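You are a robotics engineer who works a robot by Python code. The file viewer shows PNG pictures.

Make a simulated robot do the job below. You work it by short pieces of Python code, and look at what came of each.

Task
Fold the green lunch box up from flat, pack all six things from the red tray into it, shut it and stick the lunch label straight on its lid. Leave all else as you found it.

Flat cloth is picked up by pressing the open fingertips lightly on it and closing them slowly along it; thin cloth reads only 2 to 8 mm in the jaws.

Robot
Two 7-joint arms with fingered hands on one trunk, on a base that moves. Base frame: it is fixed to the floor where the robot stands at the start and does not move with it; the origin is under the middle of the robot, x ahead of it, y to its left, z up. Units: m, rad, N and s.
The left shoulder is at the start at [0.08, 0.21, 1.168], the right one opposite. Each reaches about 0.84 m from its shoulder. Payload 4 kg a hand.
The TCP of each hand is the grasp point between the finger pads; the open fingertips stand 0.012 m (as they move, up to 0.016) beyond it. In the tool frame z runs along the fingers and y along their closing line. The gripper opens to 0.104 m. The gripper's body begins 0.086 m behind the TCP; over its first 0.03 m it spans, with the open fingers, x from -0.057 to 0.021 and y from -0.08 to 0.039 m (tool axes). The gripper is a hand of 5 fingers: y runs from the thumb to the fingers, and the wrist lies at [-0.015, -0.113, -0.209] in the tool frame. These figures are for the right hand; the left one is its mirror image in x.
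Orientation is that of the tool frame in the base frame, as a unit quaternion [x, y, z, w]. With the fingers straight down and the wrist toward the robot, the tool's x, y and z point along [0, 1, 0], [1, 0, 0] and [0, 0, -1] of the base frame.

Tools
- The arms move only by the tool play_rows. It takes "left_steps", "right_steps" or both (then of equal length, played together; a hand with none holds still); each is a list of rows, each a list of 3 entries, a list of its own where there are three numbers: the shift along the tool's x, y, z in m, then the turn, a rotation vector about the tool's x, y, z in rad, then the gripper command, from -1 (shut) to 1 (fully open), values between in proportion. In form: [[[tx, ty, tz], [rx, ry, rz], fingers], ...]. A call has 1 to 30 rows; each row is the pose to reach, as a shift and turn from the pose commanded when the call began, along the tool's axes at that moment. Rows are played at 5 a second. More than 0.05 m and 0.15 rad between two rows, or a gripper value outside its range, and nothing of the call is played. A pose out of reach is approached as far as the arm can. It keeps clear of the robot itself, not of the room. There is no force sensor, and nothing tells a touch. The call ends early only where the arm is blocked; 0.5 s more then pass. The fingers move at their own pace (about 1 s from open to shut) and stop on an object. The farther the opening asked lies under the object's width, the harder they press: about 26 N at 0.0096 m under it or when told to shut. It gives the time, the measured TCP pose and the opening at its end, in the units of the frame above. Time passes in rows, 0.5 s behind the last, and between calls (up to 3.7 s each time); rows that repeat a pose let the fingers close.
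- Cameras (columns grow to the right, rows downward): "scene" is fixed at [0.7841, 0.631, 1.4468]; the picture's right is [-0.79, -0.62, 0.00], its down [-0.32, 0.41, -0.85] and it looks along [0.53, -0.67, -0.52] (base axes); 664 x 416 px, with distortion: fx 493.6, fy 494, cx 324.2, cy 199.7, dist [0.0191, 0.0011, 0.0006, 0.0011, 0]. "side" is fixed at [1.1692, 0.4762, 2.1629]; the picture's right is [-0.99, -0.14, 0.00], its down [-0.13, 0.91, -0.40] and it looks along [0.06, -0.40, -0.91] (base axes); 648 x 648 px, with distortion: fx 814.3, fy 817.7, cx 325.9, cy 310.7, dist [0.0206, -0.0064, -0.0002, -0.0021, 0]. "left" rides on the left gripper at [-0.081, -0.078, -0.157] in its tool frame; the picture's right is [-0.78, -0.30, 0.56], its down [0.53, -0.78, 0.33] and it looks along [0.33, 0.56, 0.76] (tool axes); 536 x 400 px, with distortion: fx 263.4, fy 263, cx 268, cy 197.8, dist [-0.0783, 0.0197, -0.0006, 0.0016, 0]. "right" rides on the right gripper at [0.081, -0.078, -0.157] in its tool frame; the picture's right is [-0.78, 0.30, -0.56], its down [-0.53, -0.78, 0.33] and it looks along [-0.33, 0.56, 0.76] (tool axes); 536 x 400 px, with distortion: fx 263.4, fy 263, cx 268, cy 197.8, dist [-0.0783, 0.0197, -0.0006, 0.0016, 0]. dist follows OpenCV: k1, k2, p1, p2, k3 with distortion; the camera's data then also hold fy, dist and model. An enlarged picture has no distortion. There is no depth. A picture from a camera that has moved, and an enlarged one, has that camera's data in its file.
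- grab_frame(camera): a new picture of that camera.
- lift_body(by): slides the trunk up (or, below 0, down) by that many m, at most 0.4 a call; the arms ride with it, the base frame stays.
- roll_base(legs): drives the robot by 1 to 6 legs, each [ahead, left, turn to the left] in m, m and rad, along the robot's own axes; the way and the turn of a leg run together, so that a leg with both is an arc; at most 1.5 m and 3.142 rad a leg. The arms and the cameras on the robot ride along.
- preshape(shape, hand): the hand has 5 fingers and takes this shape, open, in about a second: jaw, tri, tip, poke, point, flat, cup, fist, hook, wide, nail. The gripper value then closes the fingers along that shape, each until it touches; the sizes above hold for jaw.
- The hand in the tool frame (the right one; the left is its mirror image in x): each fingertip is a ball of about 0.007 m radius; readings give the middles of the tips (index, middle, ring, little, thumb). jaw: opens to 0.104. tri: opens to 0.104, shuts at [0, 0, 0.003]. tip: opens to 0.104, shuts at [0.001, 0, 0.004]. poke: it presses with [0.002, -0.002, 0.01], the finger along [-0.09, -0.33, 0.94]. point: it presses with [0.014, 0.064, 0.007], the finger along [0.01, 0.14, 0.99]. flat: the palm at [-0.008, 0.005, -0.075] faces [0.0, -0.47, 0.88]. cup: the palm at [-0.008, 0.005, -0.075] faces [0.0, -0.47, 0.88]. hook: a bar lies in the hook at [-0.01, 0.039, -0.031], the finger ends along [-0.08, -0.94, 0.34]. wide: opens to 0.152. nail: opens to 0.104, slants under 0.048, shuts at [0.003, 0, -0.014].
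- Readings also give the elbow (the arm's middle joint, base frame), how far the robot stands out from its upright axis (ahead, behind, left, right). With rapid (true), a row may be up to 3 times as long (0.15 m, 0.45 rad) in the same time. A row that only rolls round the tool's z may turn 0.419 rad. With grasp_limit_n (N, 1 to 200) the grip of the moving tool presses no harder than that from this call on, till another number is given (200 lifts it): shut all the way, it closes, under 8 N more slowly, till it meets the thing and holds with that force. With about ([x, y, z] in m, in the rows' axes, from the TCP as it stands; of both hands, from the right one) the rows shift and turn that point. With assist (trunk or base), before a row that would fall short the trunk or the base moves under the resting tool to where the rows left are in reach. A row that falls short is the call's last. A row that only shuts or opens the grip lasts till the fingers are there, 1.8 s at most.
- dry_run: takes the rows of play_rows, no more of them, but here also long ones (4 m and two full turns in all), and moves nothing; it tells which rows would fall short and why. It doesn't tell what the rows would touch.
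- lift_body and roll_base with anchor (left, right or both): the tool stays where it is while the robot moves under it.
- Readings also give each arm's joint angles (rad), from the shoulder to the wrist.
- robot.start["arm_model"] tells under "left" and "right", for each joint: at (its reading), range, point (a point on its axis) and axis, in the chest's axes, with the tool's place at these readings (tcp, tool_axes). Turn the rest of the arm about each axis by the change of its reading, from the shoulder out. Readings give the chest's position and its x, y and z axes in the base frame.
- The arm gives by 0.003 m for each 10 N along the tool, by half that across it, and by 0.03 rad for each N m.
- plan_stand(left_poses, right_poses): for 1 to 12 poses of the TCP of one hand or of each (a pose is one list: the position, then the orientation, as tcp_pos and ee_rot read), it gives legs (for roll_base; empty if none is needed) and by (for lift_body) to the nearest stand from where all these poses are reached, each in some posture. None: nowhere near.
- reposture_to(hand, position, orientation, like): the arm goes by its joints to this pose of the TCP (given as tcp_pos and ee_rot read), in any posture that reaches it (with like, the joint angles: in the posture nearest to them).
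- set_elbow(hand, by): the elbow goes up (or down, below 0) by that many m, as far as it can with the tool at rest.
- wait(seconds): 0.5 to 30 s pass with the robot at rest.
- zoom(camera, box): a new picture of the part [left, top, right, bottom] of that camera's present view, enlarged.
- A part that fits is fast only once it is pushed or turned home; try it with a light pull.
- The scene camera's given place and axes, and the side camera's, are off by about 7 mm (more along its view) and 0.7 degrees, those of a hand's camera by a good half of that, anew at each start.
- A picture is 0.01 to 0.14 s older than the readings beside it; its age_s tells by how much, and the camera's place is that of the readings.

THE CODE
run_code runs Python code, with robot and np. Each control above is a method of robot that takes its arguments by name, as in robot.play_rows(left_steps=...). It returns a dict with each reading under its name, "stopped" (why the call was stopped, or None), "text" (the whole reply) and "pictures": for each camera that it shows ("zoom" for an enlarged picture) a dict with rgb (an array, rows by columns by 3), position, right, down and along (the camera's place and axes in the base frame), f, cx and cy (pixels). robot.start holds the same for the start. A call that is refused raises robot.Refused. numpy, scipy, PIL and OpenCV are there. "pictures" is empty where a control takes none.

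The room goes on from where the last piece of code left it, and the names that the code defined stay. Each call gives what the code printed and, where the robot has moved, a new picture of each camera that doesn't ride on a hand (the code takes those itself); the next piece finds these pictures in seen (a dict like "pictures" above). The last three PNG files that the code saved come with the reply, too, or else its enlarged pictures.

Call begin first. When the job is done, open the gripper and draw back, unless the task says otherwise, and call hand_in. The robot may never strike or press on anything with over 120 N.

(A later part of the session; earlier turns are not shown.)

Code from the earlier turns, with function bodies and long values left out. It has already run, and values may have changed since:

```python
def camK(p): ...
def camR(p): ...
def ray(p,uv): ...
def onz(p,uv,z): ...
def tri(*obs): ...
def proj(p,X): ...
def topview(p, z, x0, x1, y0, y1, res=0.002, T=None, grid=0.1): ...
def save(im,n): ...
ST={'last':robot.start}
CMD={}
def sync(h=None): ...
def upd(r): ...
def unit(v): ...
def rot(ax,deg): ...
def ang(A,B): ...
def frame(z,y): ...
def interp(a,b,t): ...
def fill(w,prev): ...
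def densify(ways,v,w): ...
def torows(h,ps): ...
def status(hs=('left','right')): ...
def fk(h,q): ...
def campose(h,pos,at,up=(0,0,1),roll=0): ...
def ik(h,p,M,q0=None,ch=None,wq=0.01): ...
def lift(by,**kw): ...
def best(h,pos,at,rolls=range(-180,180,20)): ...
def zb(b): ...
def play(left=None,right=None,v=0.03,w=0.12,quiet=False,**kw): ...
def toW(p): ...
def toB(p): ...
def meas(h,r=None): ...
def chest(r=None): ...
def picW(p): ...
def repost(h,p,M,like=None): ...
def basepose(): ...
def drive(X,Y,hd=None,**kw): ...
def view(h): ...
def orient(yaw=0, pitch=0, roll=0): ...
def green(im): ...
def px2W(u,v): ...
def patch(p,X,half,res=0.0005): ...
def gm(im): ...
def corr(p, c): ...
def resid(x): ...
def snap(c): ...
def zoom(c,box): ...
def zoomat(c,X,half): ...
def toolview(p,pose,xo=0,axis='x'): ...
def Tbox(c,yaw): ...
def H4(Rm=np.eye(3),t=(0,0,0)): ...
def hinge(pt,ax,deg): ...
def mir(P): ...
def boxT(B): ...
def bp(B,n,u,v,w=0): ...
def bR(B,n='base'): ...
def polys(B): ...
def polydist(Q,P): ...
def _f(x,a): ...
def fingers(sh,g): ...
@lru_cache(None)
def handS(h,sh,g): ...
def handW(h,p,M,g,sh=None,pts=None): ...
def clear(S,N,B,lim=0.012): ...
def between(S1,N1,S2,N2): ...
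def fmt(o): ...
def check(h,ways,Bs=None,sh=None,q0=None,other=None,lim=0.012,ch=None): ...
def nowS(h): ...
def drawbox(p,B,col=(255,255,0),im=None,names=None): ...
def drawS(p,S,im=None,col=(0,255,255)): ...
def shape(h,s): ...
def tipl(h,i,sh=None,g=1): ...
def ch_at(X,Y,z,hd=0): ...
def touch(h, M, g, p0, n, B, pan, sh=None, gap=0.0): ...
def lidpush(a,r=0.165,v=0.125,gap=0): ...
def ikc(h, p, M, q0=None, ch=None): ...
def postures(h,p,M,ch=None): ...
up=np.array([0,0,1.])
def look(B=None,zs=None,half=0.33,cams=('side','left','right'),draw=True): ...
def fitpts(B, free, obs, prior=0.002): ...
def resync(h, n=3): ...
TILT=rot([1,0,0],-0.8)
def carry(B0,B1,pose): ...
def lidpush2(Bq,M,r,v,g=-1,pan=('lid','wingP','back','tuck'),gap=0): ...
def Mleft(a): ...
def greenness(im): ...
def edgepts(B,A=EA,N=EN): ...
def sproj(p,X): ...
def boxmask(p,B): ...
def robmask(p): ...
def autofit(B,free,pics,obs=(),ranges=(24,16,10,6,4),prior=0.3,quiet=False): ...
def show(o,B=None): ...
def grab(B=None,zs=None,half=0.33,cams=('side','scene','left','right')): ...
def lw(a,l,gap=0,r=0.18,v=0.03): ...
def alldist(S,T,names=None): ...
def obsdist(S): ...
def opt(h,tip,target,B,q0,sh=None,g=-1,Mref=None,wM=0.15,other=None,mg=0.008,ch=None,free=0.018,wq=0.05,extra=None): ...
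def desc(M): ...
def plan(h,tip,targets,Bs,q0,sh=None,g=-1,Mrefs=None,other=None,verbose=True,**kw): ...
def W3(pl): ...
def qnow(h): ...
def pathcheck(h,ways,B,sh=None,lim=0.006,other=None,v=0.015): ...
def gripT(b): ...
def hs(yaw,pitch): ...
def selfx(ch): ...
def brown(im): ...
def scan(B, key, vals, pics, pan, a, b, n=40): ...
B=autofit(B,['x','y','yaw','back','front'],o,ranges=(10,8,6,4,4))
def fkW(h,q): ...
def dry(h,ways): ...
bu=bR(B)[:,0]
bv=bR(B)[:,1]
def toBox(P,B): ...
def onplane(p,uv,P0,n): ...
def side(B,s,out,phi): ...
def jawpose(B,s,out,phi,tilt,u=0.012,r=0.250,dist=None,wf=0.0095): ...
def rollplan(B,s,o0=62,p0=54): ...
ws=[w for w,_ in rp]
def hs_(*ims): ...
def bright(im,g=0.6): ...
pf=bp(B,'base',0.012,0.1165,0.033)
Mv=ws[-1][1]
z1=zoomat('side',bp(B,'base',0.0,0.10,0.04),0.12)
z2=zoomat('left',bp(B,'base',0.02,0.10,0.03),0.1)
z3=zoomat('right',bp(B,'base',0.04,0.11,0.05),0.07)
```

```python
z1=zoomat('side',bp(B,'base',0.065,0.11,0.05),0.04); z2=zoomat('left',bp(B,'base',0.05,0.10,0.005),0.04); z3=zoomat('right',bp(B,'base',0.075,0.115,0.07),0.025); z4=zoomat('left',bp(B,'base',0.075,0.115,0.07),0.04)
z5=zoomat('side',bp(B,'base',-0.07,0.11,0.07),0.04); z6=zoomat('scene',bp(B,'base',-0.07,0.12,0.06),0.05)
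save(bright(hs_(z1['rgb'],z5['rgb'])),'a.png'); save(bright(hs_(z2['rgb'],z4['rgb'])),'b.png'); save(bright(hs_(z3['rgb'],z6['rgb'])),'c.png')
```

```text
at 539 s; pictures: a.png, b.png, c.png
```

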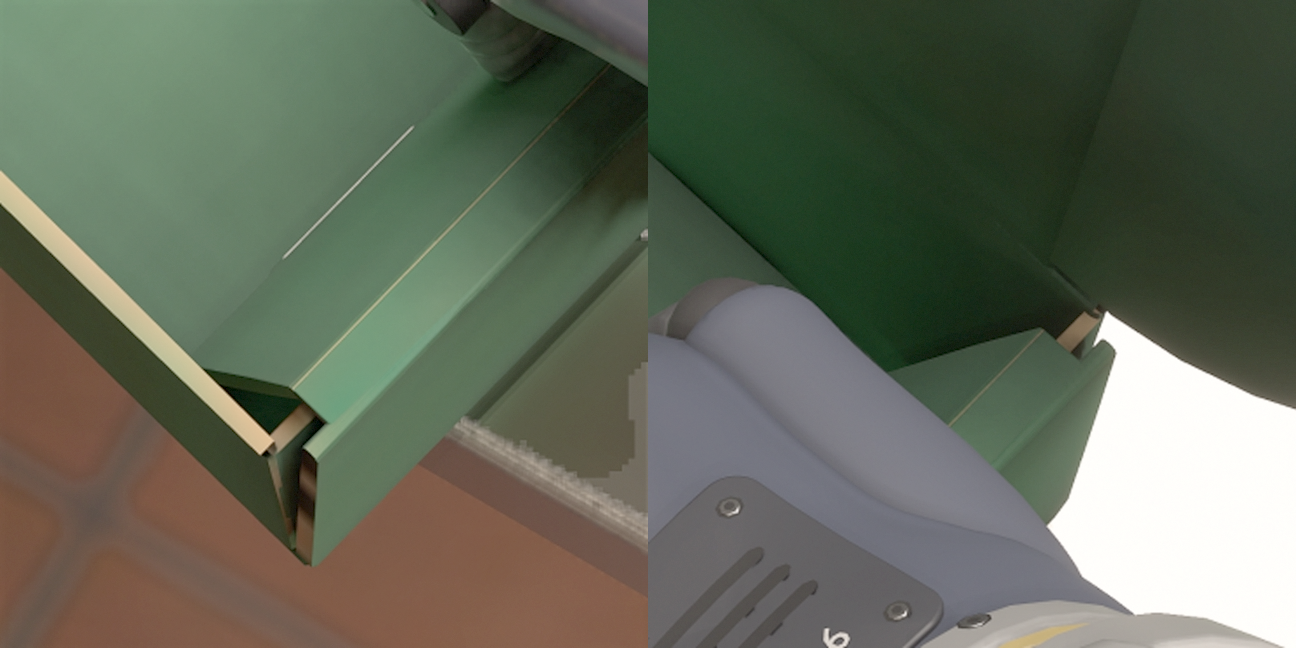

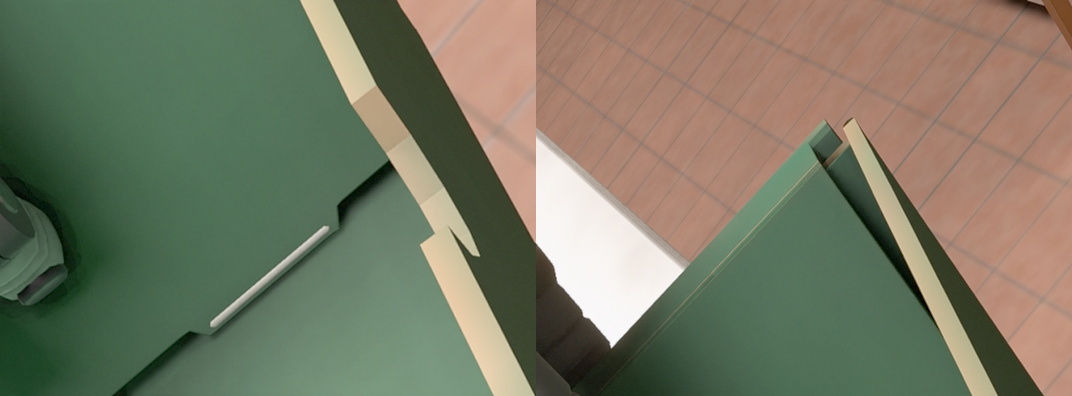

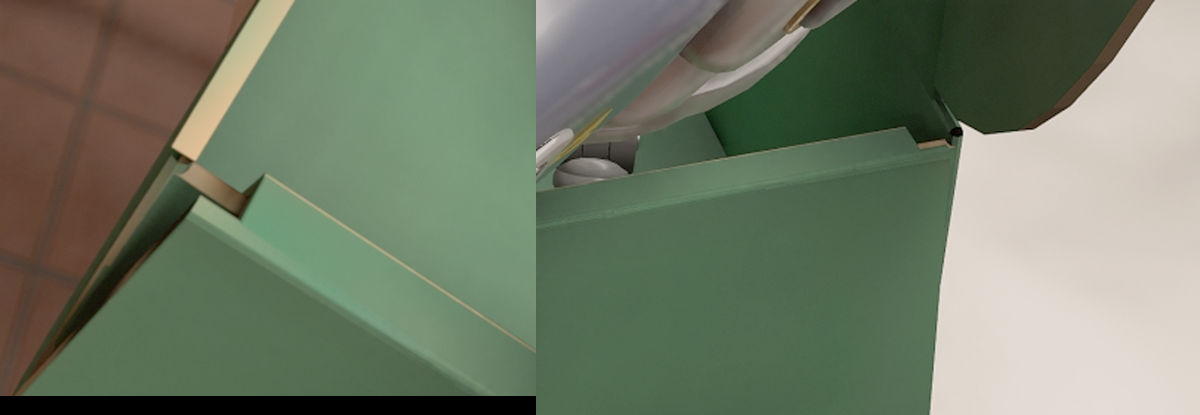

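```python
for dz,t in [(0.003,1.5),(0.005,3),(0.007,5)]:
    Mt=rot(bu,-t)@Mv if (rot(bu,-t)@Mv)[2,1]>0 else rot(bu,t)@Mv
    play(right=[(pf+up*dz-bv*0.001,Mt,-1)]*3); print(ST['last']['right_fingertips'][1],ST['last']['right_fingertips'][4])
    if ST['last']['right_opening']<0.011: break
z1=zoomat('side',bp(B,'base',0.0,0.10,0.04),0.12); z2=zoomat('left',bp(B,'base',0.02,0.10,0.03),0.1); z3=zoomat('right',bp(B,'base',0.04,0.11,0.05),0.07)
save(bright(z1['rgb']),'a.png'); save(bright(hs_(z2['rgb'],z3['rgb'])),'b.png')
```

```text
right p [0.0359 0.5042 0.8876] err mm [ 0.4  0.9 -0.4] deg 0.6 open 0.0201 q [ 0.54  0.66 -0.79  1.29  1.06 -1.44 -1.08]
[-0.0106, 0.0178, 0.0027] [0.0001, -0.013, 0.0018]
right p [0.0358 0.5035 0.8887] err mm [ 0.2  0.1 -1.3] deg 0.1 open 0.0198 q [ 0.55  0.65 -0.78  1.3   1.07 -1.44 -1.09]
[-0.0109, 0.0169, 0.0028] [0.0001, -0.013, 0.0018]
right p [0.0362 0.5034 0.8902] err mm [ 0.7  0.  -1.8] deg 0.6 open 0.0182 q [ 0.56  0.64 -0.77  1.3   1.09 -1.44 -1.12]
[-0.0115, 0.016, 0.0016] [0.0001, -0.0113, 0.0024]
at 542 s; pictures: scene, side, a.png, b.png
```

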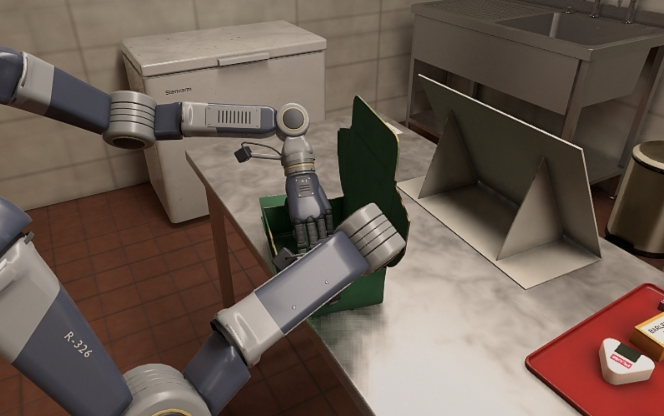

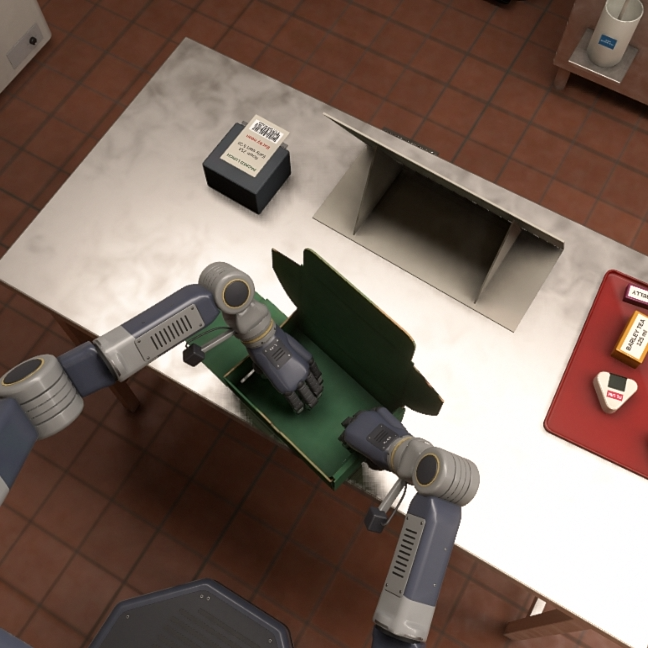

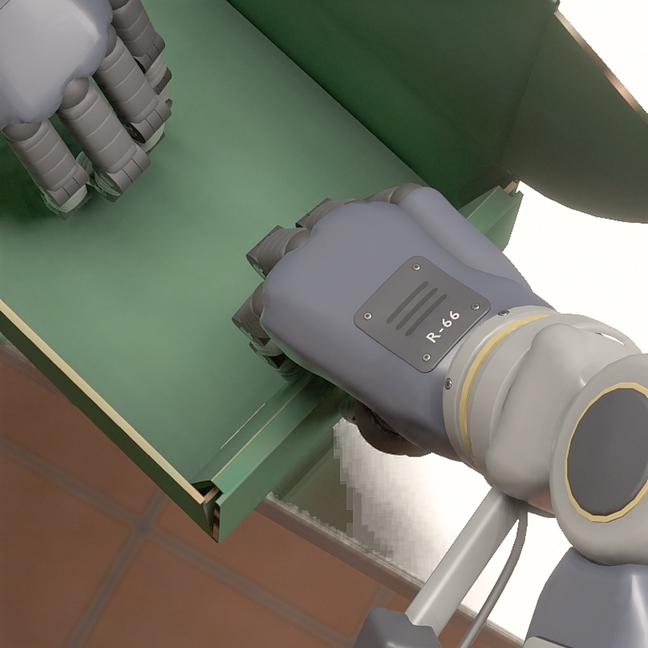

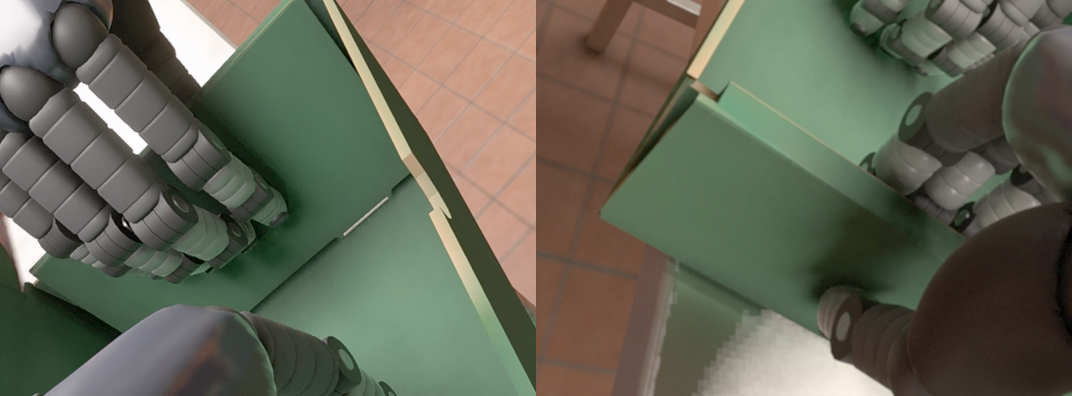

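```python
sgn=-1 if (rot(bu,-3)@Mv)[2,1]>0 else 1
for dz,t in [(0.007,8),(0.007,11),(0.007,14),(0.007,17)]:
    Mt=rot(bu,sgn*t)@Mv
    play(right=[(pf+up*dz-bv*0.0005,Mt,-1)]*3); print(ST['last']['right_fingertips'][1],ST['last']['right_fingertips'][4])
    if ST['last']['right_opening']<0.0115: break
z1=zoomat('side',bp(B,'base',0.065,0.11,0.05),0.05); z2=zoomat('left',bp(B,'base',0.04,0.11,0.01),0.05); z3=zoomat('right',bp(B,'base',0.04,0.11,0.05),0.07)
save(bright(z1['rgb']),'a.png'); save(bright(hs_(z2['rgb'],z3['rgb'])),'b.png')
```

```text
right p [0.0359 0.5018 0.889 ] err mm [ 0.5 -1.  -3. ] deg 0.4 open 0.0171 q [ 0.57  0.62 -0.75  1.29  1.12 -1.43 -1.16]
[-0.0114, 0.0154, 0.0021] [-0.0008, -0.0109, 0.001]
right p [0.0352 0.5002 0.8896] err mm [-0.2 -2.6 -2.4] deg 0.6 open 0.0134 q [ 0.59  0.6  -0.73  1.28  1.16 -1.42 -1.2 ]
[-0.0108, 0.0119, 0.0018] [0.0001, -0.0093, 0.0011]
right p [0.0356 0.5001 0.888 ] err mm [ 0.1 -2.8 -4. ] deg 0.5 open 0.0102 q [ 0.6   0.59 -0.71  1.26  1.21 -1.42 -1.25]
[-0.011, 0.0111, 0.0018] [0.0007, -0.0096, 0.0024]
at 546 s; pictures: scene, side, a.png, b.png
```

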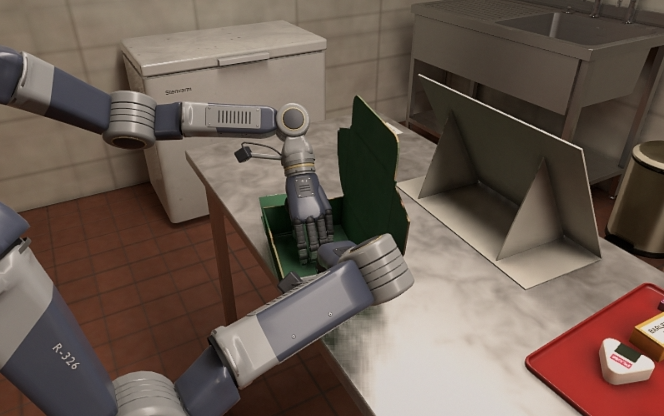

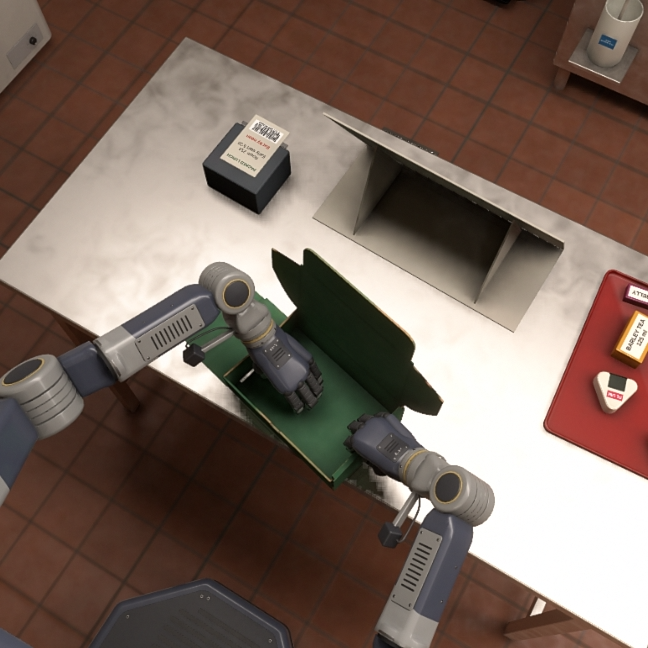

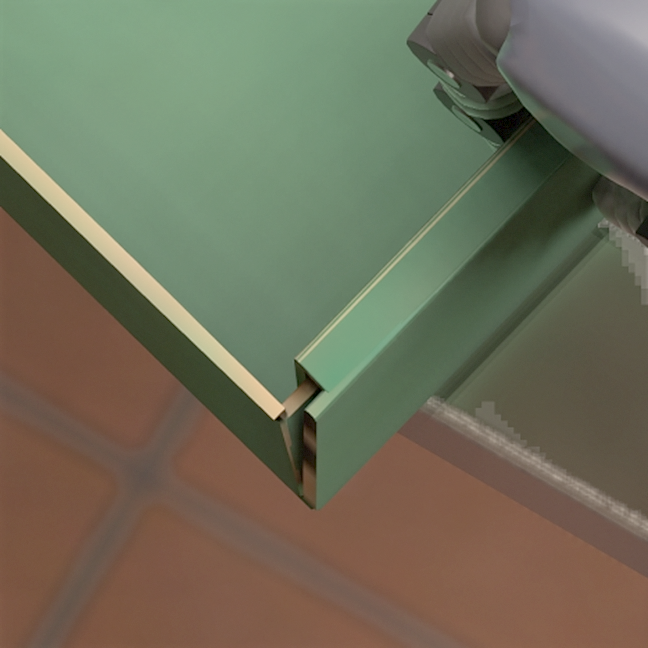

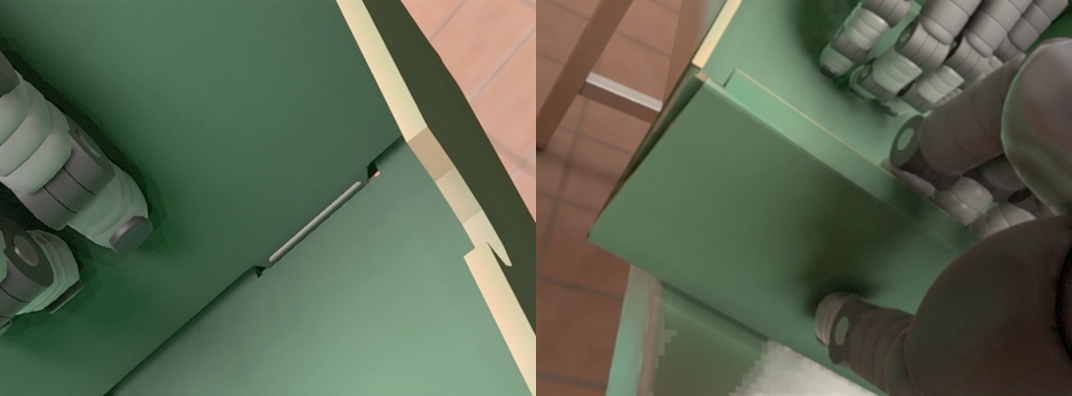

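```python
for dz,t in [(0.004,10),(0.002,5),(0.001,0),(0.0,-5)]:
    Mt=rot(bu,sgn*t)@Mv
    play(right=[(pf+up*dz,Mt,-1)]*2); print(ST['last']['right_fingertips'][1],ST['last']['right_fingertips'][4])
z1=zoomat('side',bp(B,'base',0.065,0.11,0.05),0.05); z2=zoomat('left',bp(B,'base',0.04,0.11,0.01),0.05); z3=zoomat('right',bp(B,'base',0.04,0.11,0.05),0.07)
save(bright(z1['rgb']),'a.png'); save(bright(hs_(z2['rgb'],z3['rgb'])),'b.png')
```

```text
right p [0.0359 0.5015 0.8892] err mm [ 0.6 -0.9  0.2] deg 0.4 open 0.0103 q [ 0.58  0.61 -0.73  1.28  1.16 -1.43 -1.2 ]
[-0.011, 0.0111, 0.0018] [0.0007, -0.0096, 0.0024]
right p [0.0362 0.5019 0.889 ] err mm [ 0.9 -0.5  2. ] deg 0.7 open 0.0102 q [ 0.56  0.64 -0.76  1.29  1.09 -1.44 -1.13]
[-0.011, 0.0111, 0.0018] [0.0007, -0.0096, 0.0024]
right p [0.0368 0.5023 0.8884] err mm [ 1.5 -0.1  2.4] deg 0.6 open 0.0101 q [ 0.54  0.67 -0.81  1.3   1.04 -1.44 -1.05]
[-0.0109, 0.0098, 0.0023] [0.0007, -0.0096, 0.0024]
right p [0.037  0.5028 0.8882] err mm [1.7 0.4 3.2] deg 0.6 open 0.0098 q [ 0.5   0.71 -0.84  1.29  0.99 -1.47 -0.99]
[-0.0119, 0.0101, 0.0006] [0.0007, -0.0096, 0.0024]
at 548 s; pictures: scene, side, a.png, b.png
```

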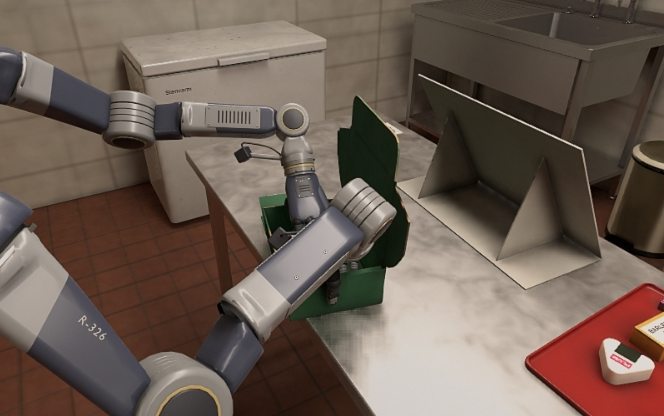

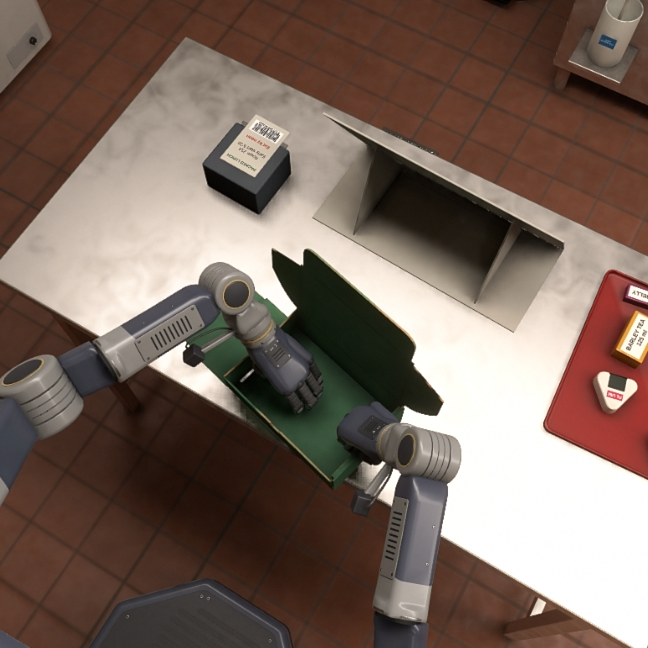

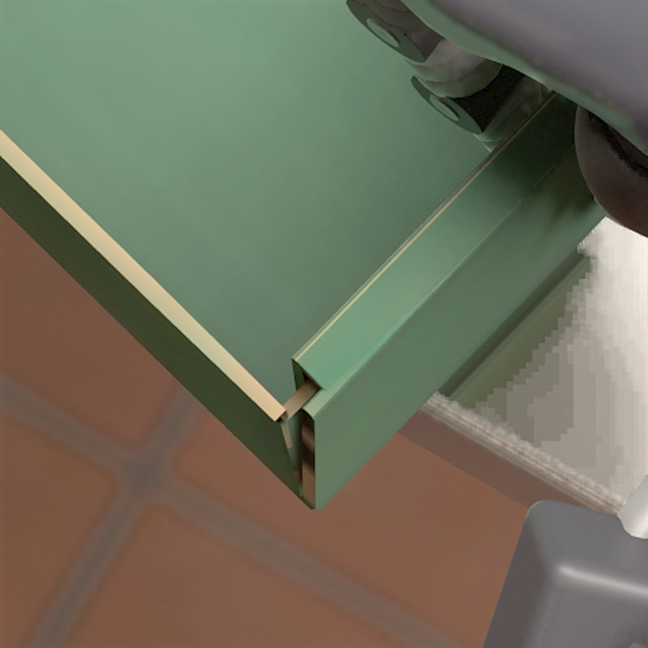

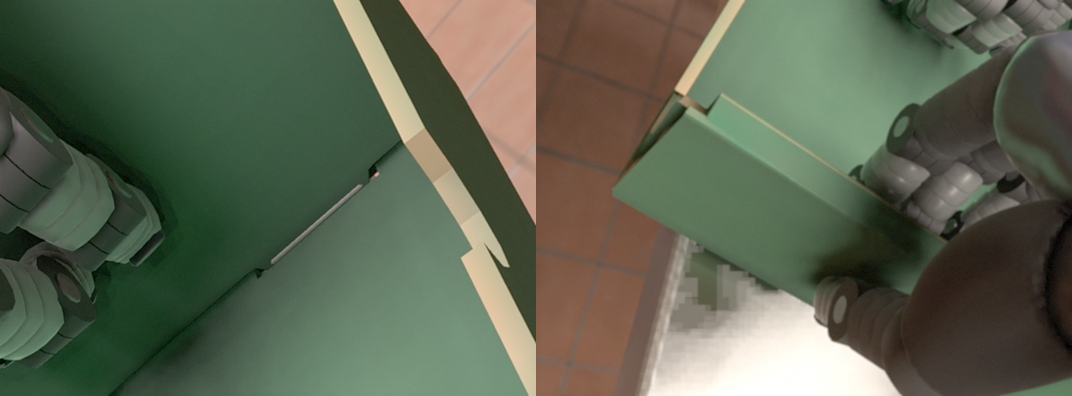

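```python
for dz,t in [(-0.001,-9),(-0.002,-13)]:
    Mt=rot(bu,sgn*t)@Mv
    play(right=[(pf+up*dz,Mt,-1)]*2)
za=zoomat('left',bp(B,'base',0.04,0.11,0.01),0.05)
play(right=[(None,None,-0.74)]*3); play(right=[(pf+up*0.002,Mv,-0.6)]*2); play(right=[(None,None,-0.3)]*3)
zb=zoomat('left',bp(B,'base',0.04,0.11,0.01),0.05)
z1=zoomat('side',bp(B,'base',0.0,0.10,0.04),0.12)
save(bright(z1['rgb']),'a.png'); save(bright(hs_(za['rgb'],zb['rgb'])),'b.png')
```

```text
right p [0.0376 0.503  0.8874] err mm [2.3 0.6 3.4] deg 0.7 open 0.0097 q [ 0.48  0.74 -0.86  1.28  0.94 -1.48 -0.94]
right p [0.0378 0.5035 0.8871] err mm [2.5 1.1 4.1] deg 0.8 open 0.0092 q [ 0.44  0.76 -0.88  1.27  0.91 -1.51 -0.89]
right p [0.0346 0.504  0.8829] err mm [-0.7  1.6 -0.1] deg 0.4 open 0.0118 q [ 0.44  0.76 -0.88  1.27  0.9  -1.5  -0.89]
right p [0.0367 0.5042 0.8864] err mm [ 1.4  1.8 -0.6] deg 0.6 open 0.0206 q [ 0.53  0.67 -0.81  1.3   1.03 -1.44 -1.05]
right p [0.0366 0.5042 0.8864] err mm [ 1.3  1.8 -0.6] deg 0.6 open 0.0352 q [ 0.53  0.67 -0.81  1.3   1.03 -1.44 -1.05]
at 553 s; pictures: scene, side, a.png, b.png
```

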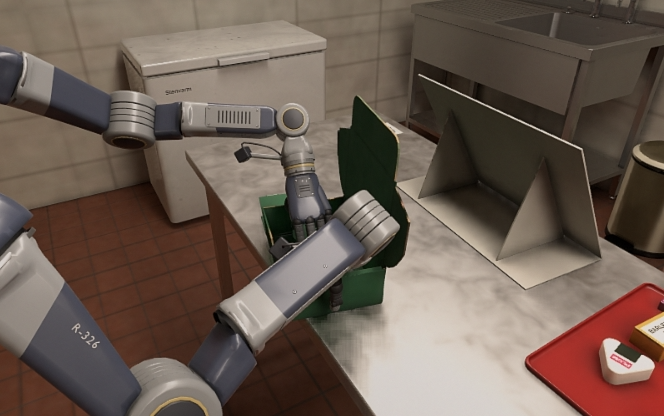

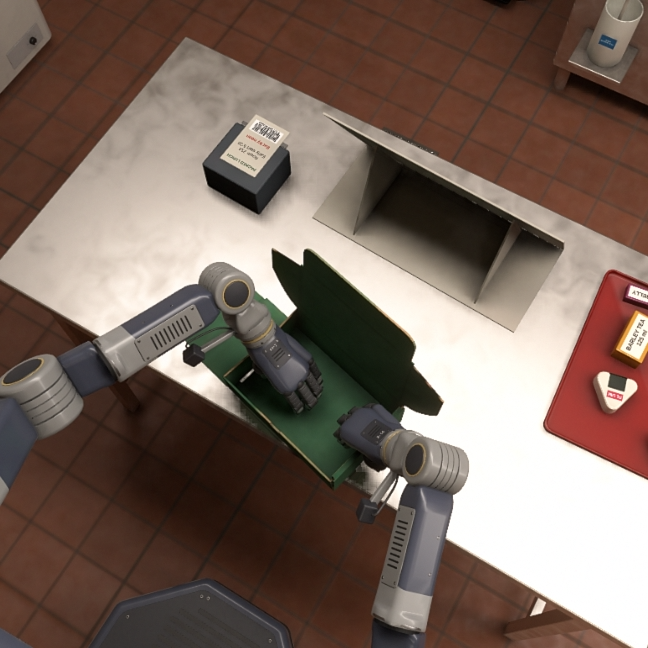

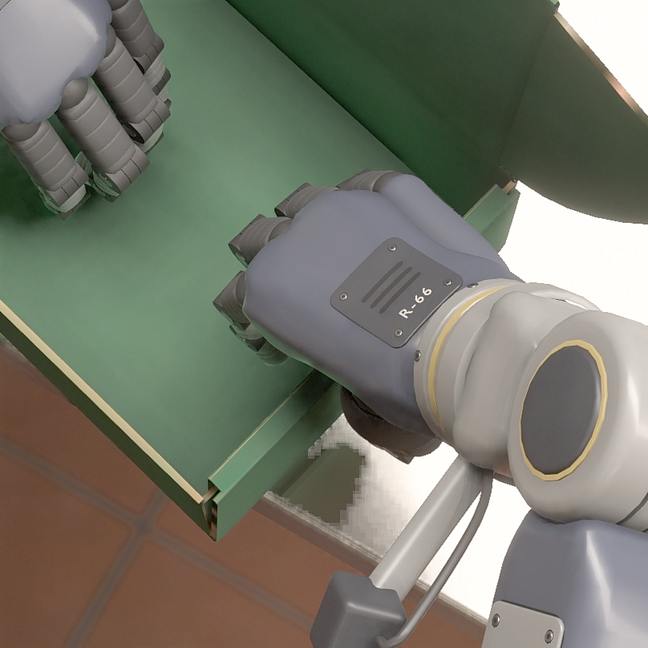

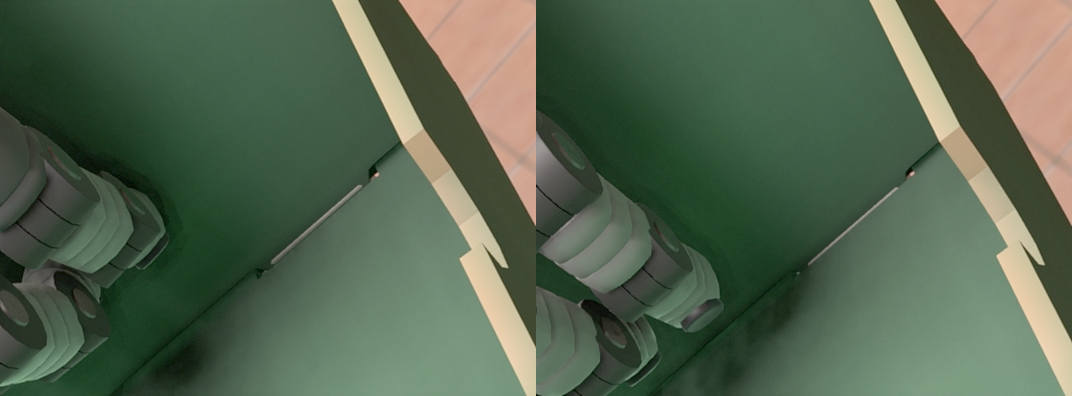

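```python
B.update(outP=90,strP=92,innP=88,feP=90,beP=90)
pf=bp(B,'base',0.005,0.1165,0.04)
play(right=[(pf,Mv,-0.5),(pf,Mv,-1),(pf,Mv,-1),(pf,Mv,-1)])
play(left=[(CMD['left'][0]+up*0.02,None),(CMD['left'][0]+up*0.115+bu*0.02,None),((-0.10,0.92,1.03),orient(-50,5))],v=0.02)
o=grab(B,half=0.3); B=autofit(B,['x','y','yaw','back'],o,ranges=(10,8,6,4))
hold=(pf+up*0.004,Mv); Bt=dict(B,x=0.072,y=0.617,yaw=-165)
Bp=[dict(B,x=B['x']+(Bt['x']-B['x'])*t,y=B['y']+(Bt['y']-B['y'])*t,yaw=B['yaw']+(Bt['yaw']-B['yaw'])*t) for t in (0,0.33,0.66,1)]
play(right=[carry(B,b,hold) for b in Bp],v=0.008,w=0.04)
play(right=[(CMD['right'][0]-up*0.004,None)])
o=grab(Bt,half=0.3); B=autofit(Bt,['x','y','yaw','back'],o,ranges=(30,20,10,6,4)); show(o,B)
```

```text
right p [0.042  0.5022 0.8911] err mm [-0.1  1.5 -0.9] deg 0.3 open 0.0037 q [ 0.52  0.7  -0.79  1.27  1.05 -1.45 -1.06]
left p [-0.0985  0.9213  1.0273] err mm [ 1.5  1.3 -2.7] deg 0.6 open 0.0677 q [ 1.43  0.69 -0.9   1.93  1.34 -1.78 -0.74]
x=0.0843 y=0.6118 yaw=-198.4(0.0) back=87.9(0.0) | n [115, 110, 128, 135] med 1.24
right p [0.099  0.5033 0.8956] err mm [ 1.1  2.2 -0.4] deg 0.4 open 0.004 q [ 0.2   1.1  -0.75  0.51  1.29 -1.62 -1.78]
right p [0.0996 0.5032 0.8919] err mm [ 1.8  2.2 -0.1] deg 0.4 open 0.0036 q [ 0.19  1.1  -0.75  0.5   1.28 -1.62 -1.79]
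x=0.0722 y=0.6162 yaw=-164.4(0.1) back=87.6(0.1) | n [166, 99, 159, 126] med 1.3
at 566 s; pictures: scene, side, a.png, b.png, c.png
```

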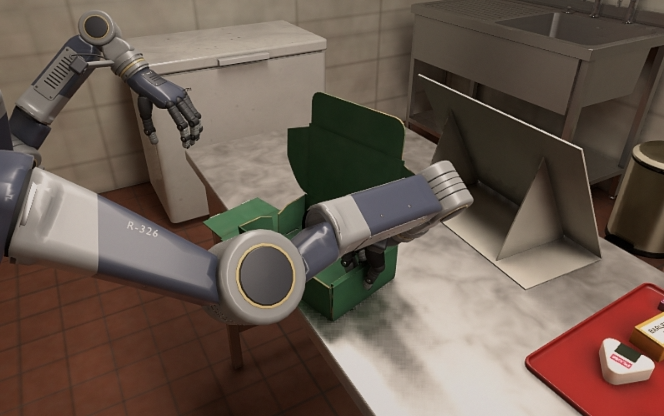

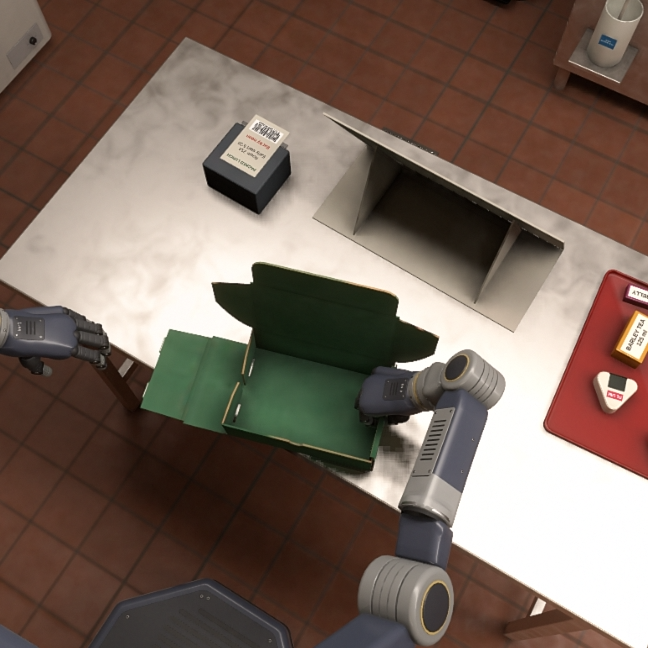

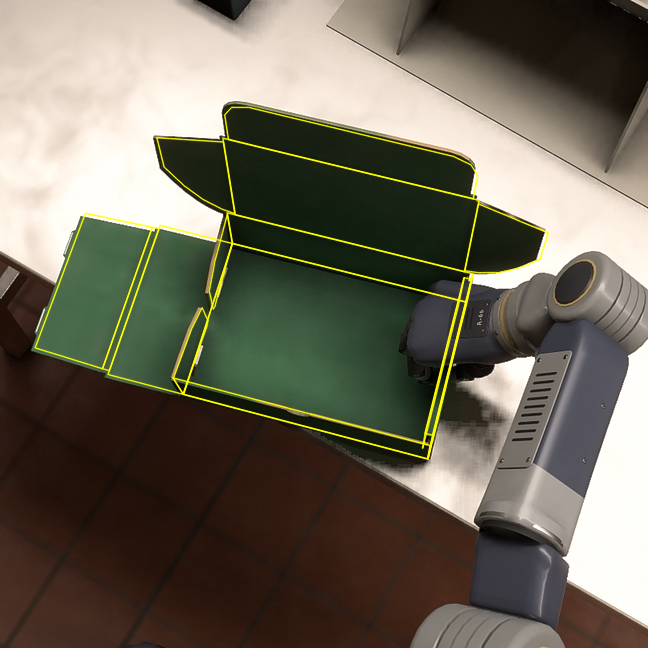

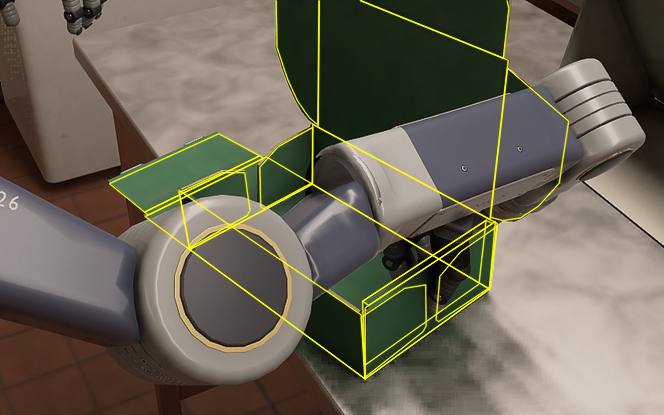

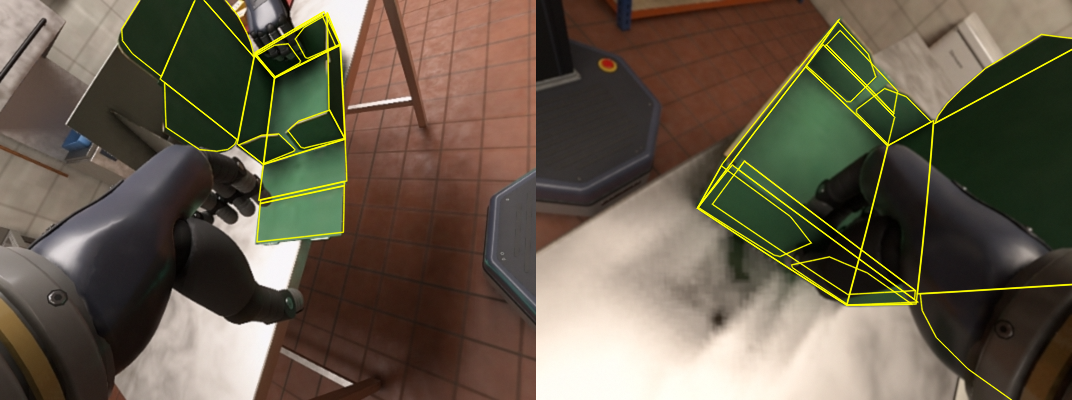

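```python
play(right=[(None,None,-0.7),(None,None,-0.4),(None,None,0.0)])
play(right=[(CMD['right'][0]+up*0.07,None,0.0),(None,None,0.3)],v=0.02)
shape('left','flat'); resync(['left','right'])
o=grab(B,half=0.3); B=autofit(B,['x','y','yaw','back'],o,ranges=(10,8,6,4)); scan(B,'front',np.arange(70,115,0.5),o,'front',(0.1515,-0.11),(0.1515,0.11)); show(o,B)
bu=bR(B)[:,0]; bv=bR(B)[:,1]
Mh=orient(B['yaw']+265)@TILT; ph=bp(B,'base',0.015,0.048,0.012)
pathcheck('right',[(np.r_[ph[:2],CMD['right'][0][2]],Mh),(ph+up*0.008,Mh)],B,lim=0.012)
za=zoomat('left',bp(B,'base',0.0,0.11,0.03),0.11); save(bright(za['rgb']),'b.png')
```

```text
right p [0.0997 0.5033 0.8919] err mm [ 1.9  2.2 -0.1] deg 0.4 open 0.0499 q [ 0.19  1.1  -0.75  0.5   1.28 -1.62 -1.79]
right p [0.0986 0.5034 0.9608] err mm [ 0.7  2.4 -1.2] deg 0.4 open 0.065 q [ 0.24  1.17 -0.76  0.65  1.33 -1.73 -1.64]
x=0.0753 y=0.6170 yaw=-164.9(0.0) back=87.8(0.1) | n [198, 105, 165, 149] med 1.24
front [('side', 85.8, 0.65), ('scene', 93.7, 0.36), ('left', 85.7, 0.6), ('right', 87.1, 0.85)]
path right innP:thumb1@8/11+12 base:thumb2@10/11+10 table:thumb2@10/11+12  q_end [ 0.2  0.9 -0.8  0.8  1.3 -1.5 -1.5]
at 572 s; pictures: scene, side, a.png, c.png, b.png
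```

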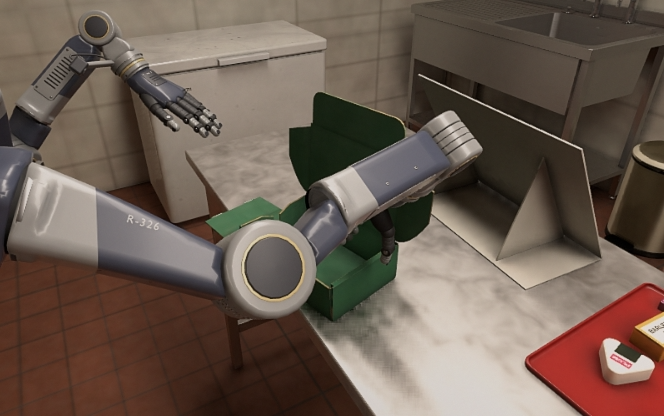

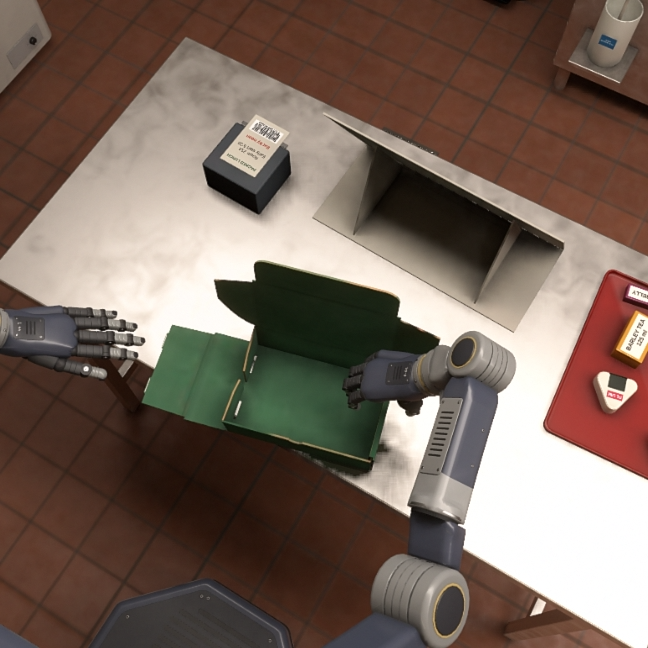

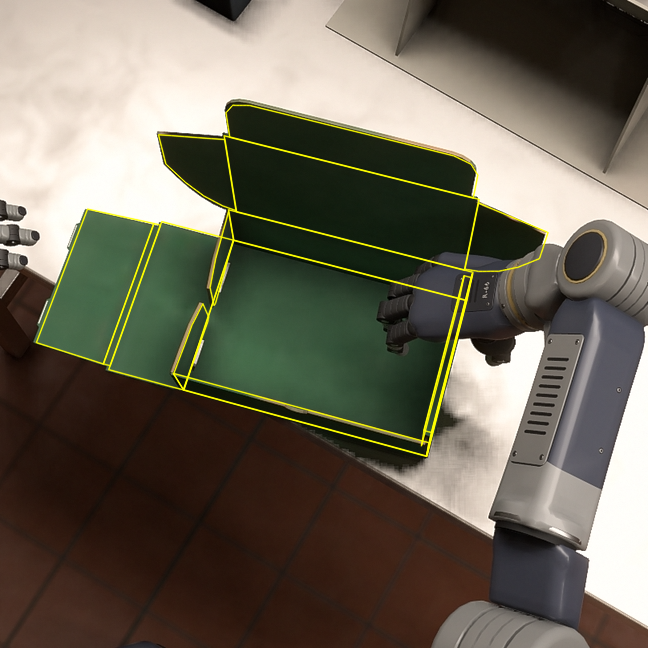

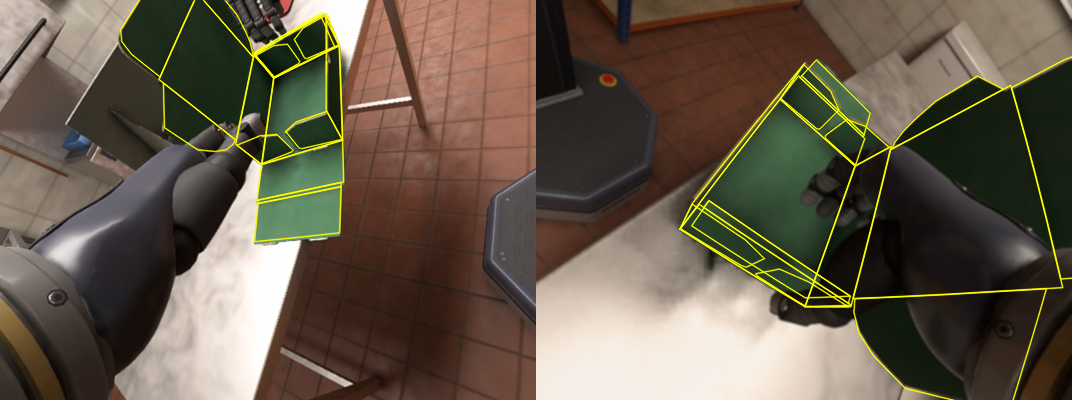

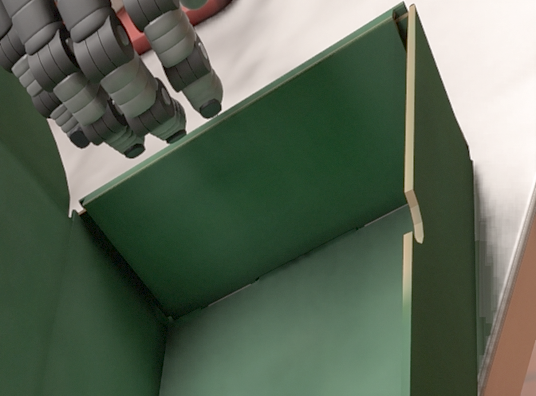

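```python
B['front']=86
play(right=[(np.r_[ph[:2],CMD['right'][0][2]],Mh),(ph+up*0.008,Mh)],v=0.015); play(right=[(ph-up*0.007,Mh)],v=0.005)
SR=nowS('right'); tip=tipl('left',1,'flat')
sts=[(0,0),(12,7),(30,17),(50,20),(70,21),(88,22),(89,35),(89,52),(89,70),(89,90),(89,110)]
Bs=[side(B,'N',a,b) for a,b in sts]
def prog(a,b): return a+max(b-22,0)
refs=[orient(-np.interp(prog(a,b),[0,90,100,180],[25,37,42,55]),np.interp(prog(a,b),[0,90,100,180],[35,20,17,-5]),0) for a,b in sts]
tg=[bp(b,'innN',np.interp(prog(*s),[100,180],[0.052,0.035]),-np.interp(prog(*s),[90,140],[0.245,0.255]),-0.0097) for b,s in zip(Bs,sts)]
pl=plan('left',tip,tg,Bs,np.array([0.6,-0.3,0.1,1.3,1.4,-1.4,-2.0]),'flat',1,refs,other=SR,extra=selfx(chest()),free=0.04,wM=0.3)
w0=pl[0]; back_=-unit(np.r_[w0[1][:2,1],0])
wl=[(w0[0]+back_*0.06+up*0.13,w0[1],1),(w0[0]+back_*0.06-up*0.012,w0[1],1),(w0[0]-up*0.012,w0[1],1)]
pathcheck('left',wl,B,other=SR); dry('left',wl+W3(pl)); status()
```

```text
right p [0.0731 0.5675 0.8724] err mm [-0.3  0.8  0.4] deg 0.2 open 0.0651 q [ 0.2   0.94 -0.78  0.77  1.26 -1.47 -1.48]
right p [0.0739 0.5684 0.8649] err mm [0.5 1.7 7.9] deg 0.1 open 0.0649 q [ 0.19  0.94 -0.78  0.74  1.26 -1.45 -1.5 ]
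0 z[ 0.58 -0.28 -0.76] y[ 0.69 -0.32  0.65] q [-0.1 -0.4  0.6  1.3  1.9 -1.  -2.1] c0.00 innN:middle1-1 ('index2', 'index1', 226)
1 z[ 0.55 -0.23 -0.8 ] y[ 0.69 -0.42  0.59] q [-0.2 -0.4  0.6  1.5  1.8 -0.9 -1.9] c0.00 innN:index2-1 ('index2', 'index1', 223)
2 z[ 0.53 -0.24 -0.82] y[ 0.61 -0.57  0.56] q [-0.3 -0.4  0.8  1.7  1.6 -1.1 -1.8] c0.00 innN:index2-1 ('index2', 'index0', 208)
3 z[ 0.42 -0.3  -0.86] y[ 0.59 -0.63  0.51] q [-0.4 -0.3  0.9  1.8  1.4 -1.3 -1.5] c0.00 innN:index2-1 ('middle2', 'index0', 184)
4 z[ 0.3  -0.31 -0.9 ] y[ 0.63 -0.64  0.43] q [-0.5 -0.2  0.9  1.9  1.2 -1.3 -1.2] c0.00 innN:index2-1 ('middle2', 'index0', 153)
5 z[ 0.24 -0.27 -0.93] y[ 0.69 -0.63  0.36] q [-0.5 -0.2  0.8  2.   1.  -1.3 -0.9] c0.00 innN:index2-1 ('middle2', 'index0', 120)
6 z[ 0.21 -0.2  -0.96] y[ 0.7  -0.65  0.29] q [-0.6 -0.2  0.7  2.1  0.8 -1.3 -0.8] c0.00 innN:index2-0 ('middle2', 'index0', 107)
7 z[ 0.16 -0.15 -0.98] y[ 0.69 -0.69  0.22] q [-0.6 -0.   0.7  2.   0.7 -1.4 -0.8] c0.00 innN:middle2+1 ('middle2', 'index0', 89)
8 z[ 0.09 -0.09 -0.99] y[ 0.67 -0.73  0.13] q [-0.6  0.1  0.7  2.   0.6 -1.6 -0.8] c0.00 innN:middle2+1 ('middle2', 'index0', 71)
9 z[ 0.07 -0.03 -1.  ] y[ 0.65 -0.76  0.07] q [-0.5  0.1  0.6  1.9  0.5 -1.6 -0.9] c0.00 innN:middle2+1 ('middle2', 'index0', 55)
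10 z[ 0.07  0.07 -0.99] y[ 0.62 -0.79 -0.01] q [-0.5  0.2  0.5  1.9  0.4 -1.6 -0.9] c0.00 strN:little2+4 innN:middle2+1 ('middle2', 'index0', 47)
path left clear  q_end [ 1.8 -0.3 -0.5  1.3  1.1 -1.5 -2.2]
DRY ['every row is in reach', 'left fingertips at the last pose, as now bent (base frame): [[1.32, 0.125, 0.922], [1.317, 0.1, 0.919], [1.33, 0.081, 0.927], [1.36, 0.069, 0.938], [1.349, 0.164, 0.942]]']
left p [-0.0998  0.922   1.0272] err mm [-0.8  0.3 -0.1] deg 0.2 open 0.096 q [ 1.43  0.69 -0.9   1.93  1.34 -1.78 -0.74]
right p [0.0739 0.5684 0.8649] err mm [0.5 1.7 7.9] deg 0.1 open 0.0649 q [ 0.19  0.94 -0.78  0.74  1.26 -1.45 -1.5 ]
at 576 s; pictures: scene, side
```

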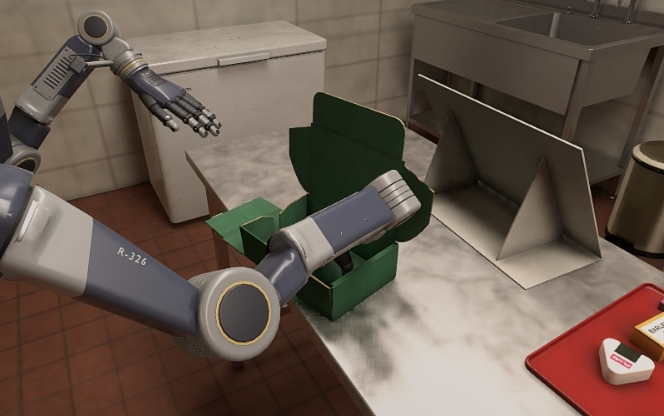

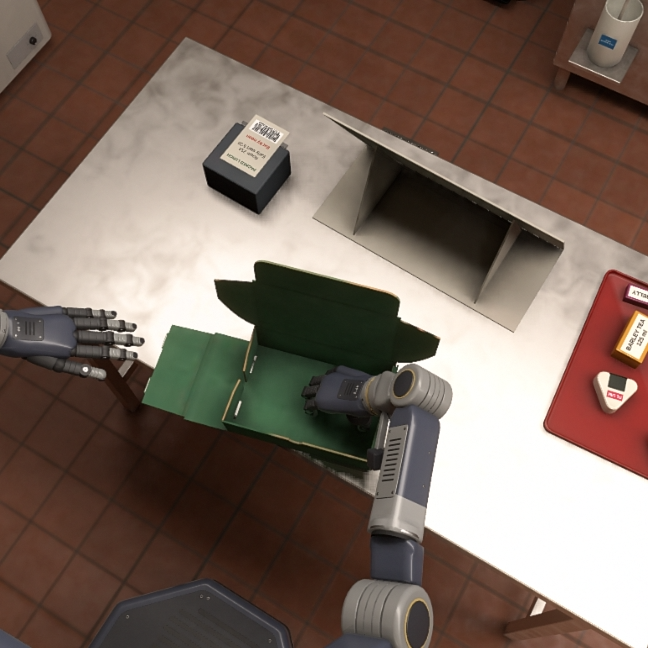

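```python
play(left=wl[:1],v=0.02); r=upd(robot.set_elbow(hand='left',by=-0.1)); status(['left'])
if play(left=wl[1:],v=0.02):
    play(left=W3(pl[:6]),v=0.008); status(['right'])
    o=grab(B,half=0.25); show(o,Bs[5]); z2=zoomat('right',bp(B,'base',0.0,-0.12,0.06),0.12); save(bright(z2['rgb']),'b.png')
```

```text
left p [-0.1582  0.8842  0.8892] err mm [ 1.3  0.4 -0.4] deg 0.4 open 0.096 q [ 1.66 -0.4  -0.24  1.83  1.22 -1.83 -1.77]
left p [-0.1582  0.8842  0.8893] err mm [ 1.3  0.3 -0.3] deg 0.4 open 0.096 q [ 1.66 -0.4  -0.24  1.84  1.22 -1.83 -1.77]
left p [-0.1057  0.8591  0.7484] err mm [-0.6  0.5  0.8] deg 0.3 open 0.096 q [ 1.44 -0.27 -0.31  1.25  1.31 -1.42 -2.12]
left p [-0.0811  0.7673  0.9216] err mm [-0.9 -0.6 -0.5] deg 0.6 open 0.0 q [ 1.13 -0.2  -0.67  2.02  0.82 -1.48 -1.14]
right p [0.0742 0.5668 0.8648] err mm [0.9 0.1 7.8] deg 0.3 open 0.0674 q [ 0.18  0.94 -0.78  0.74  1.26 -1.44 -1.5 ]
at 589 s; pictures: scene, side, a.png, c.png, b.png
```

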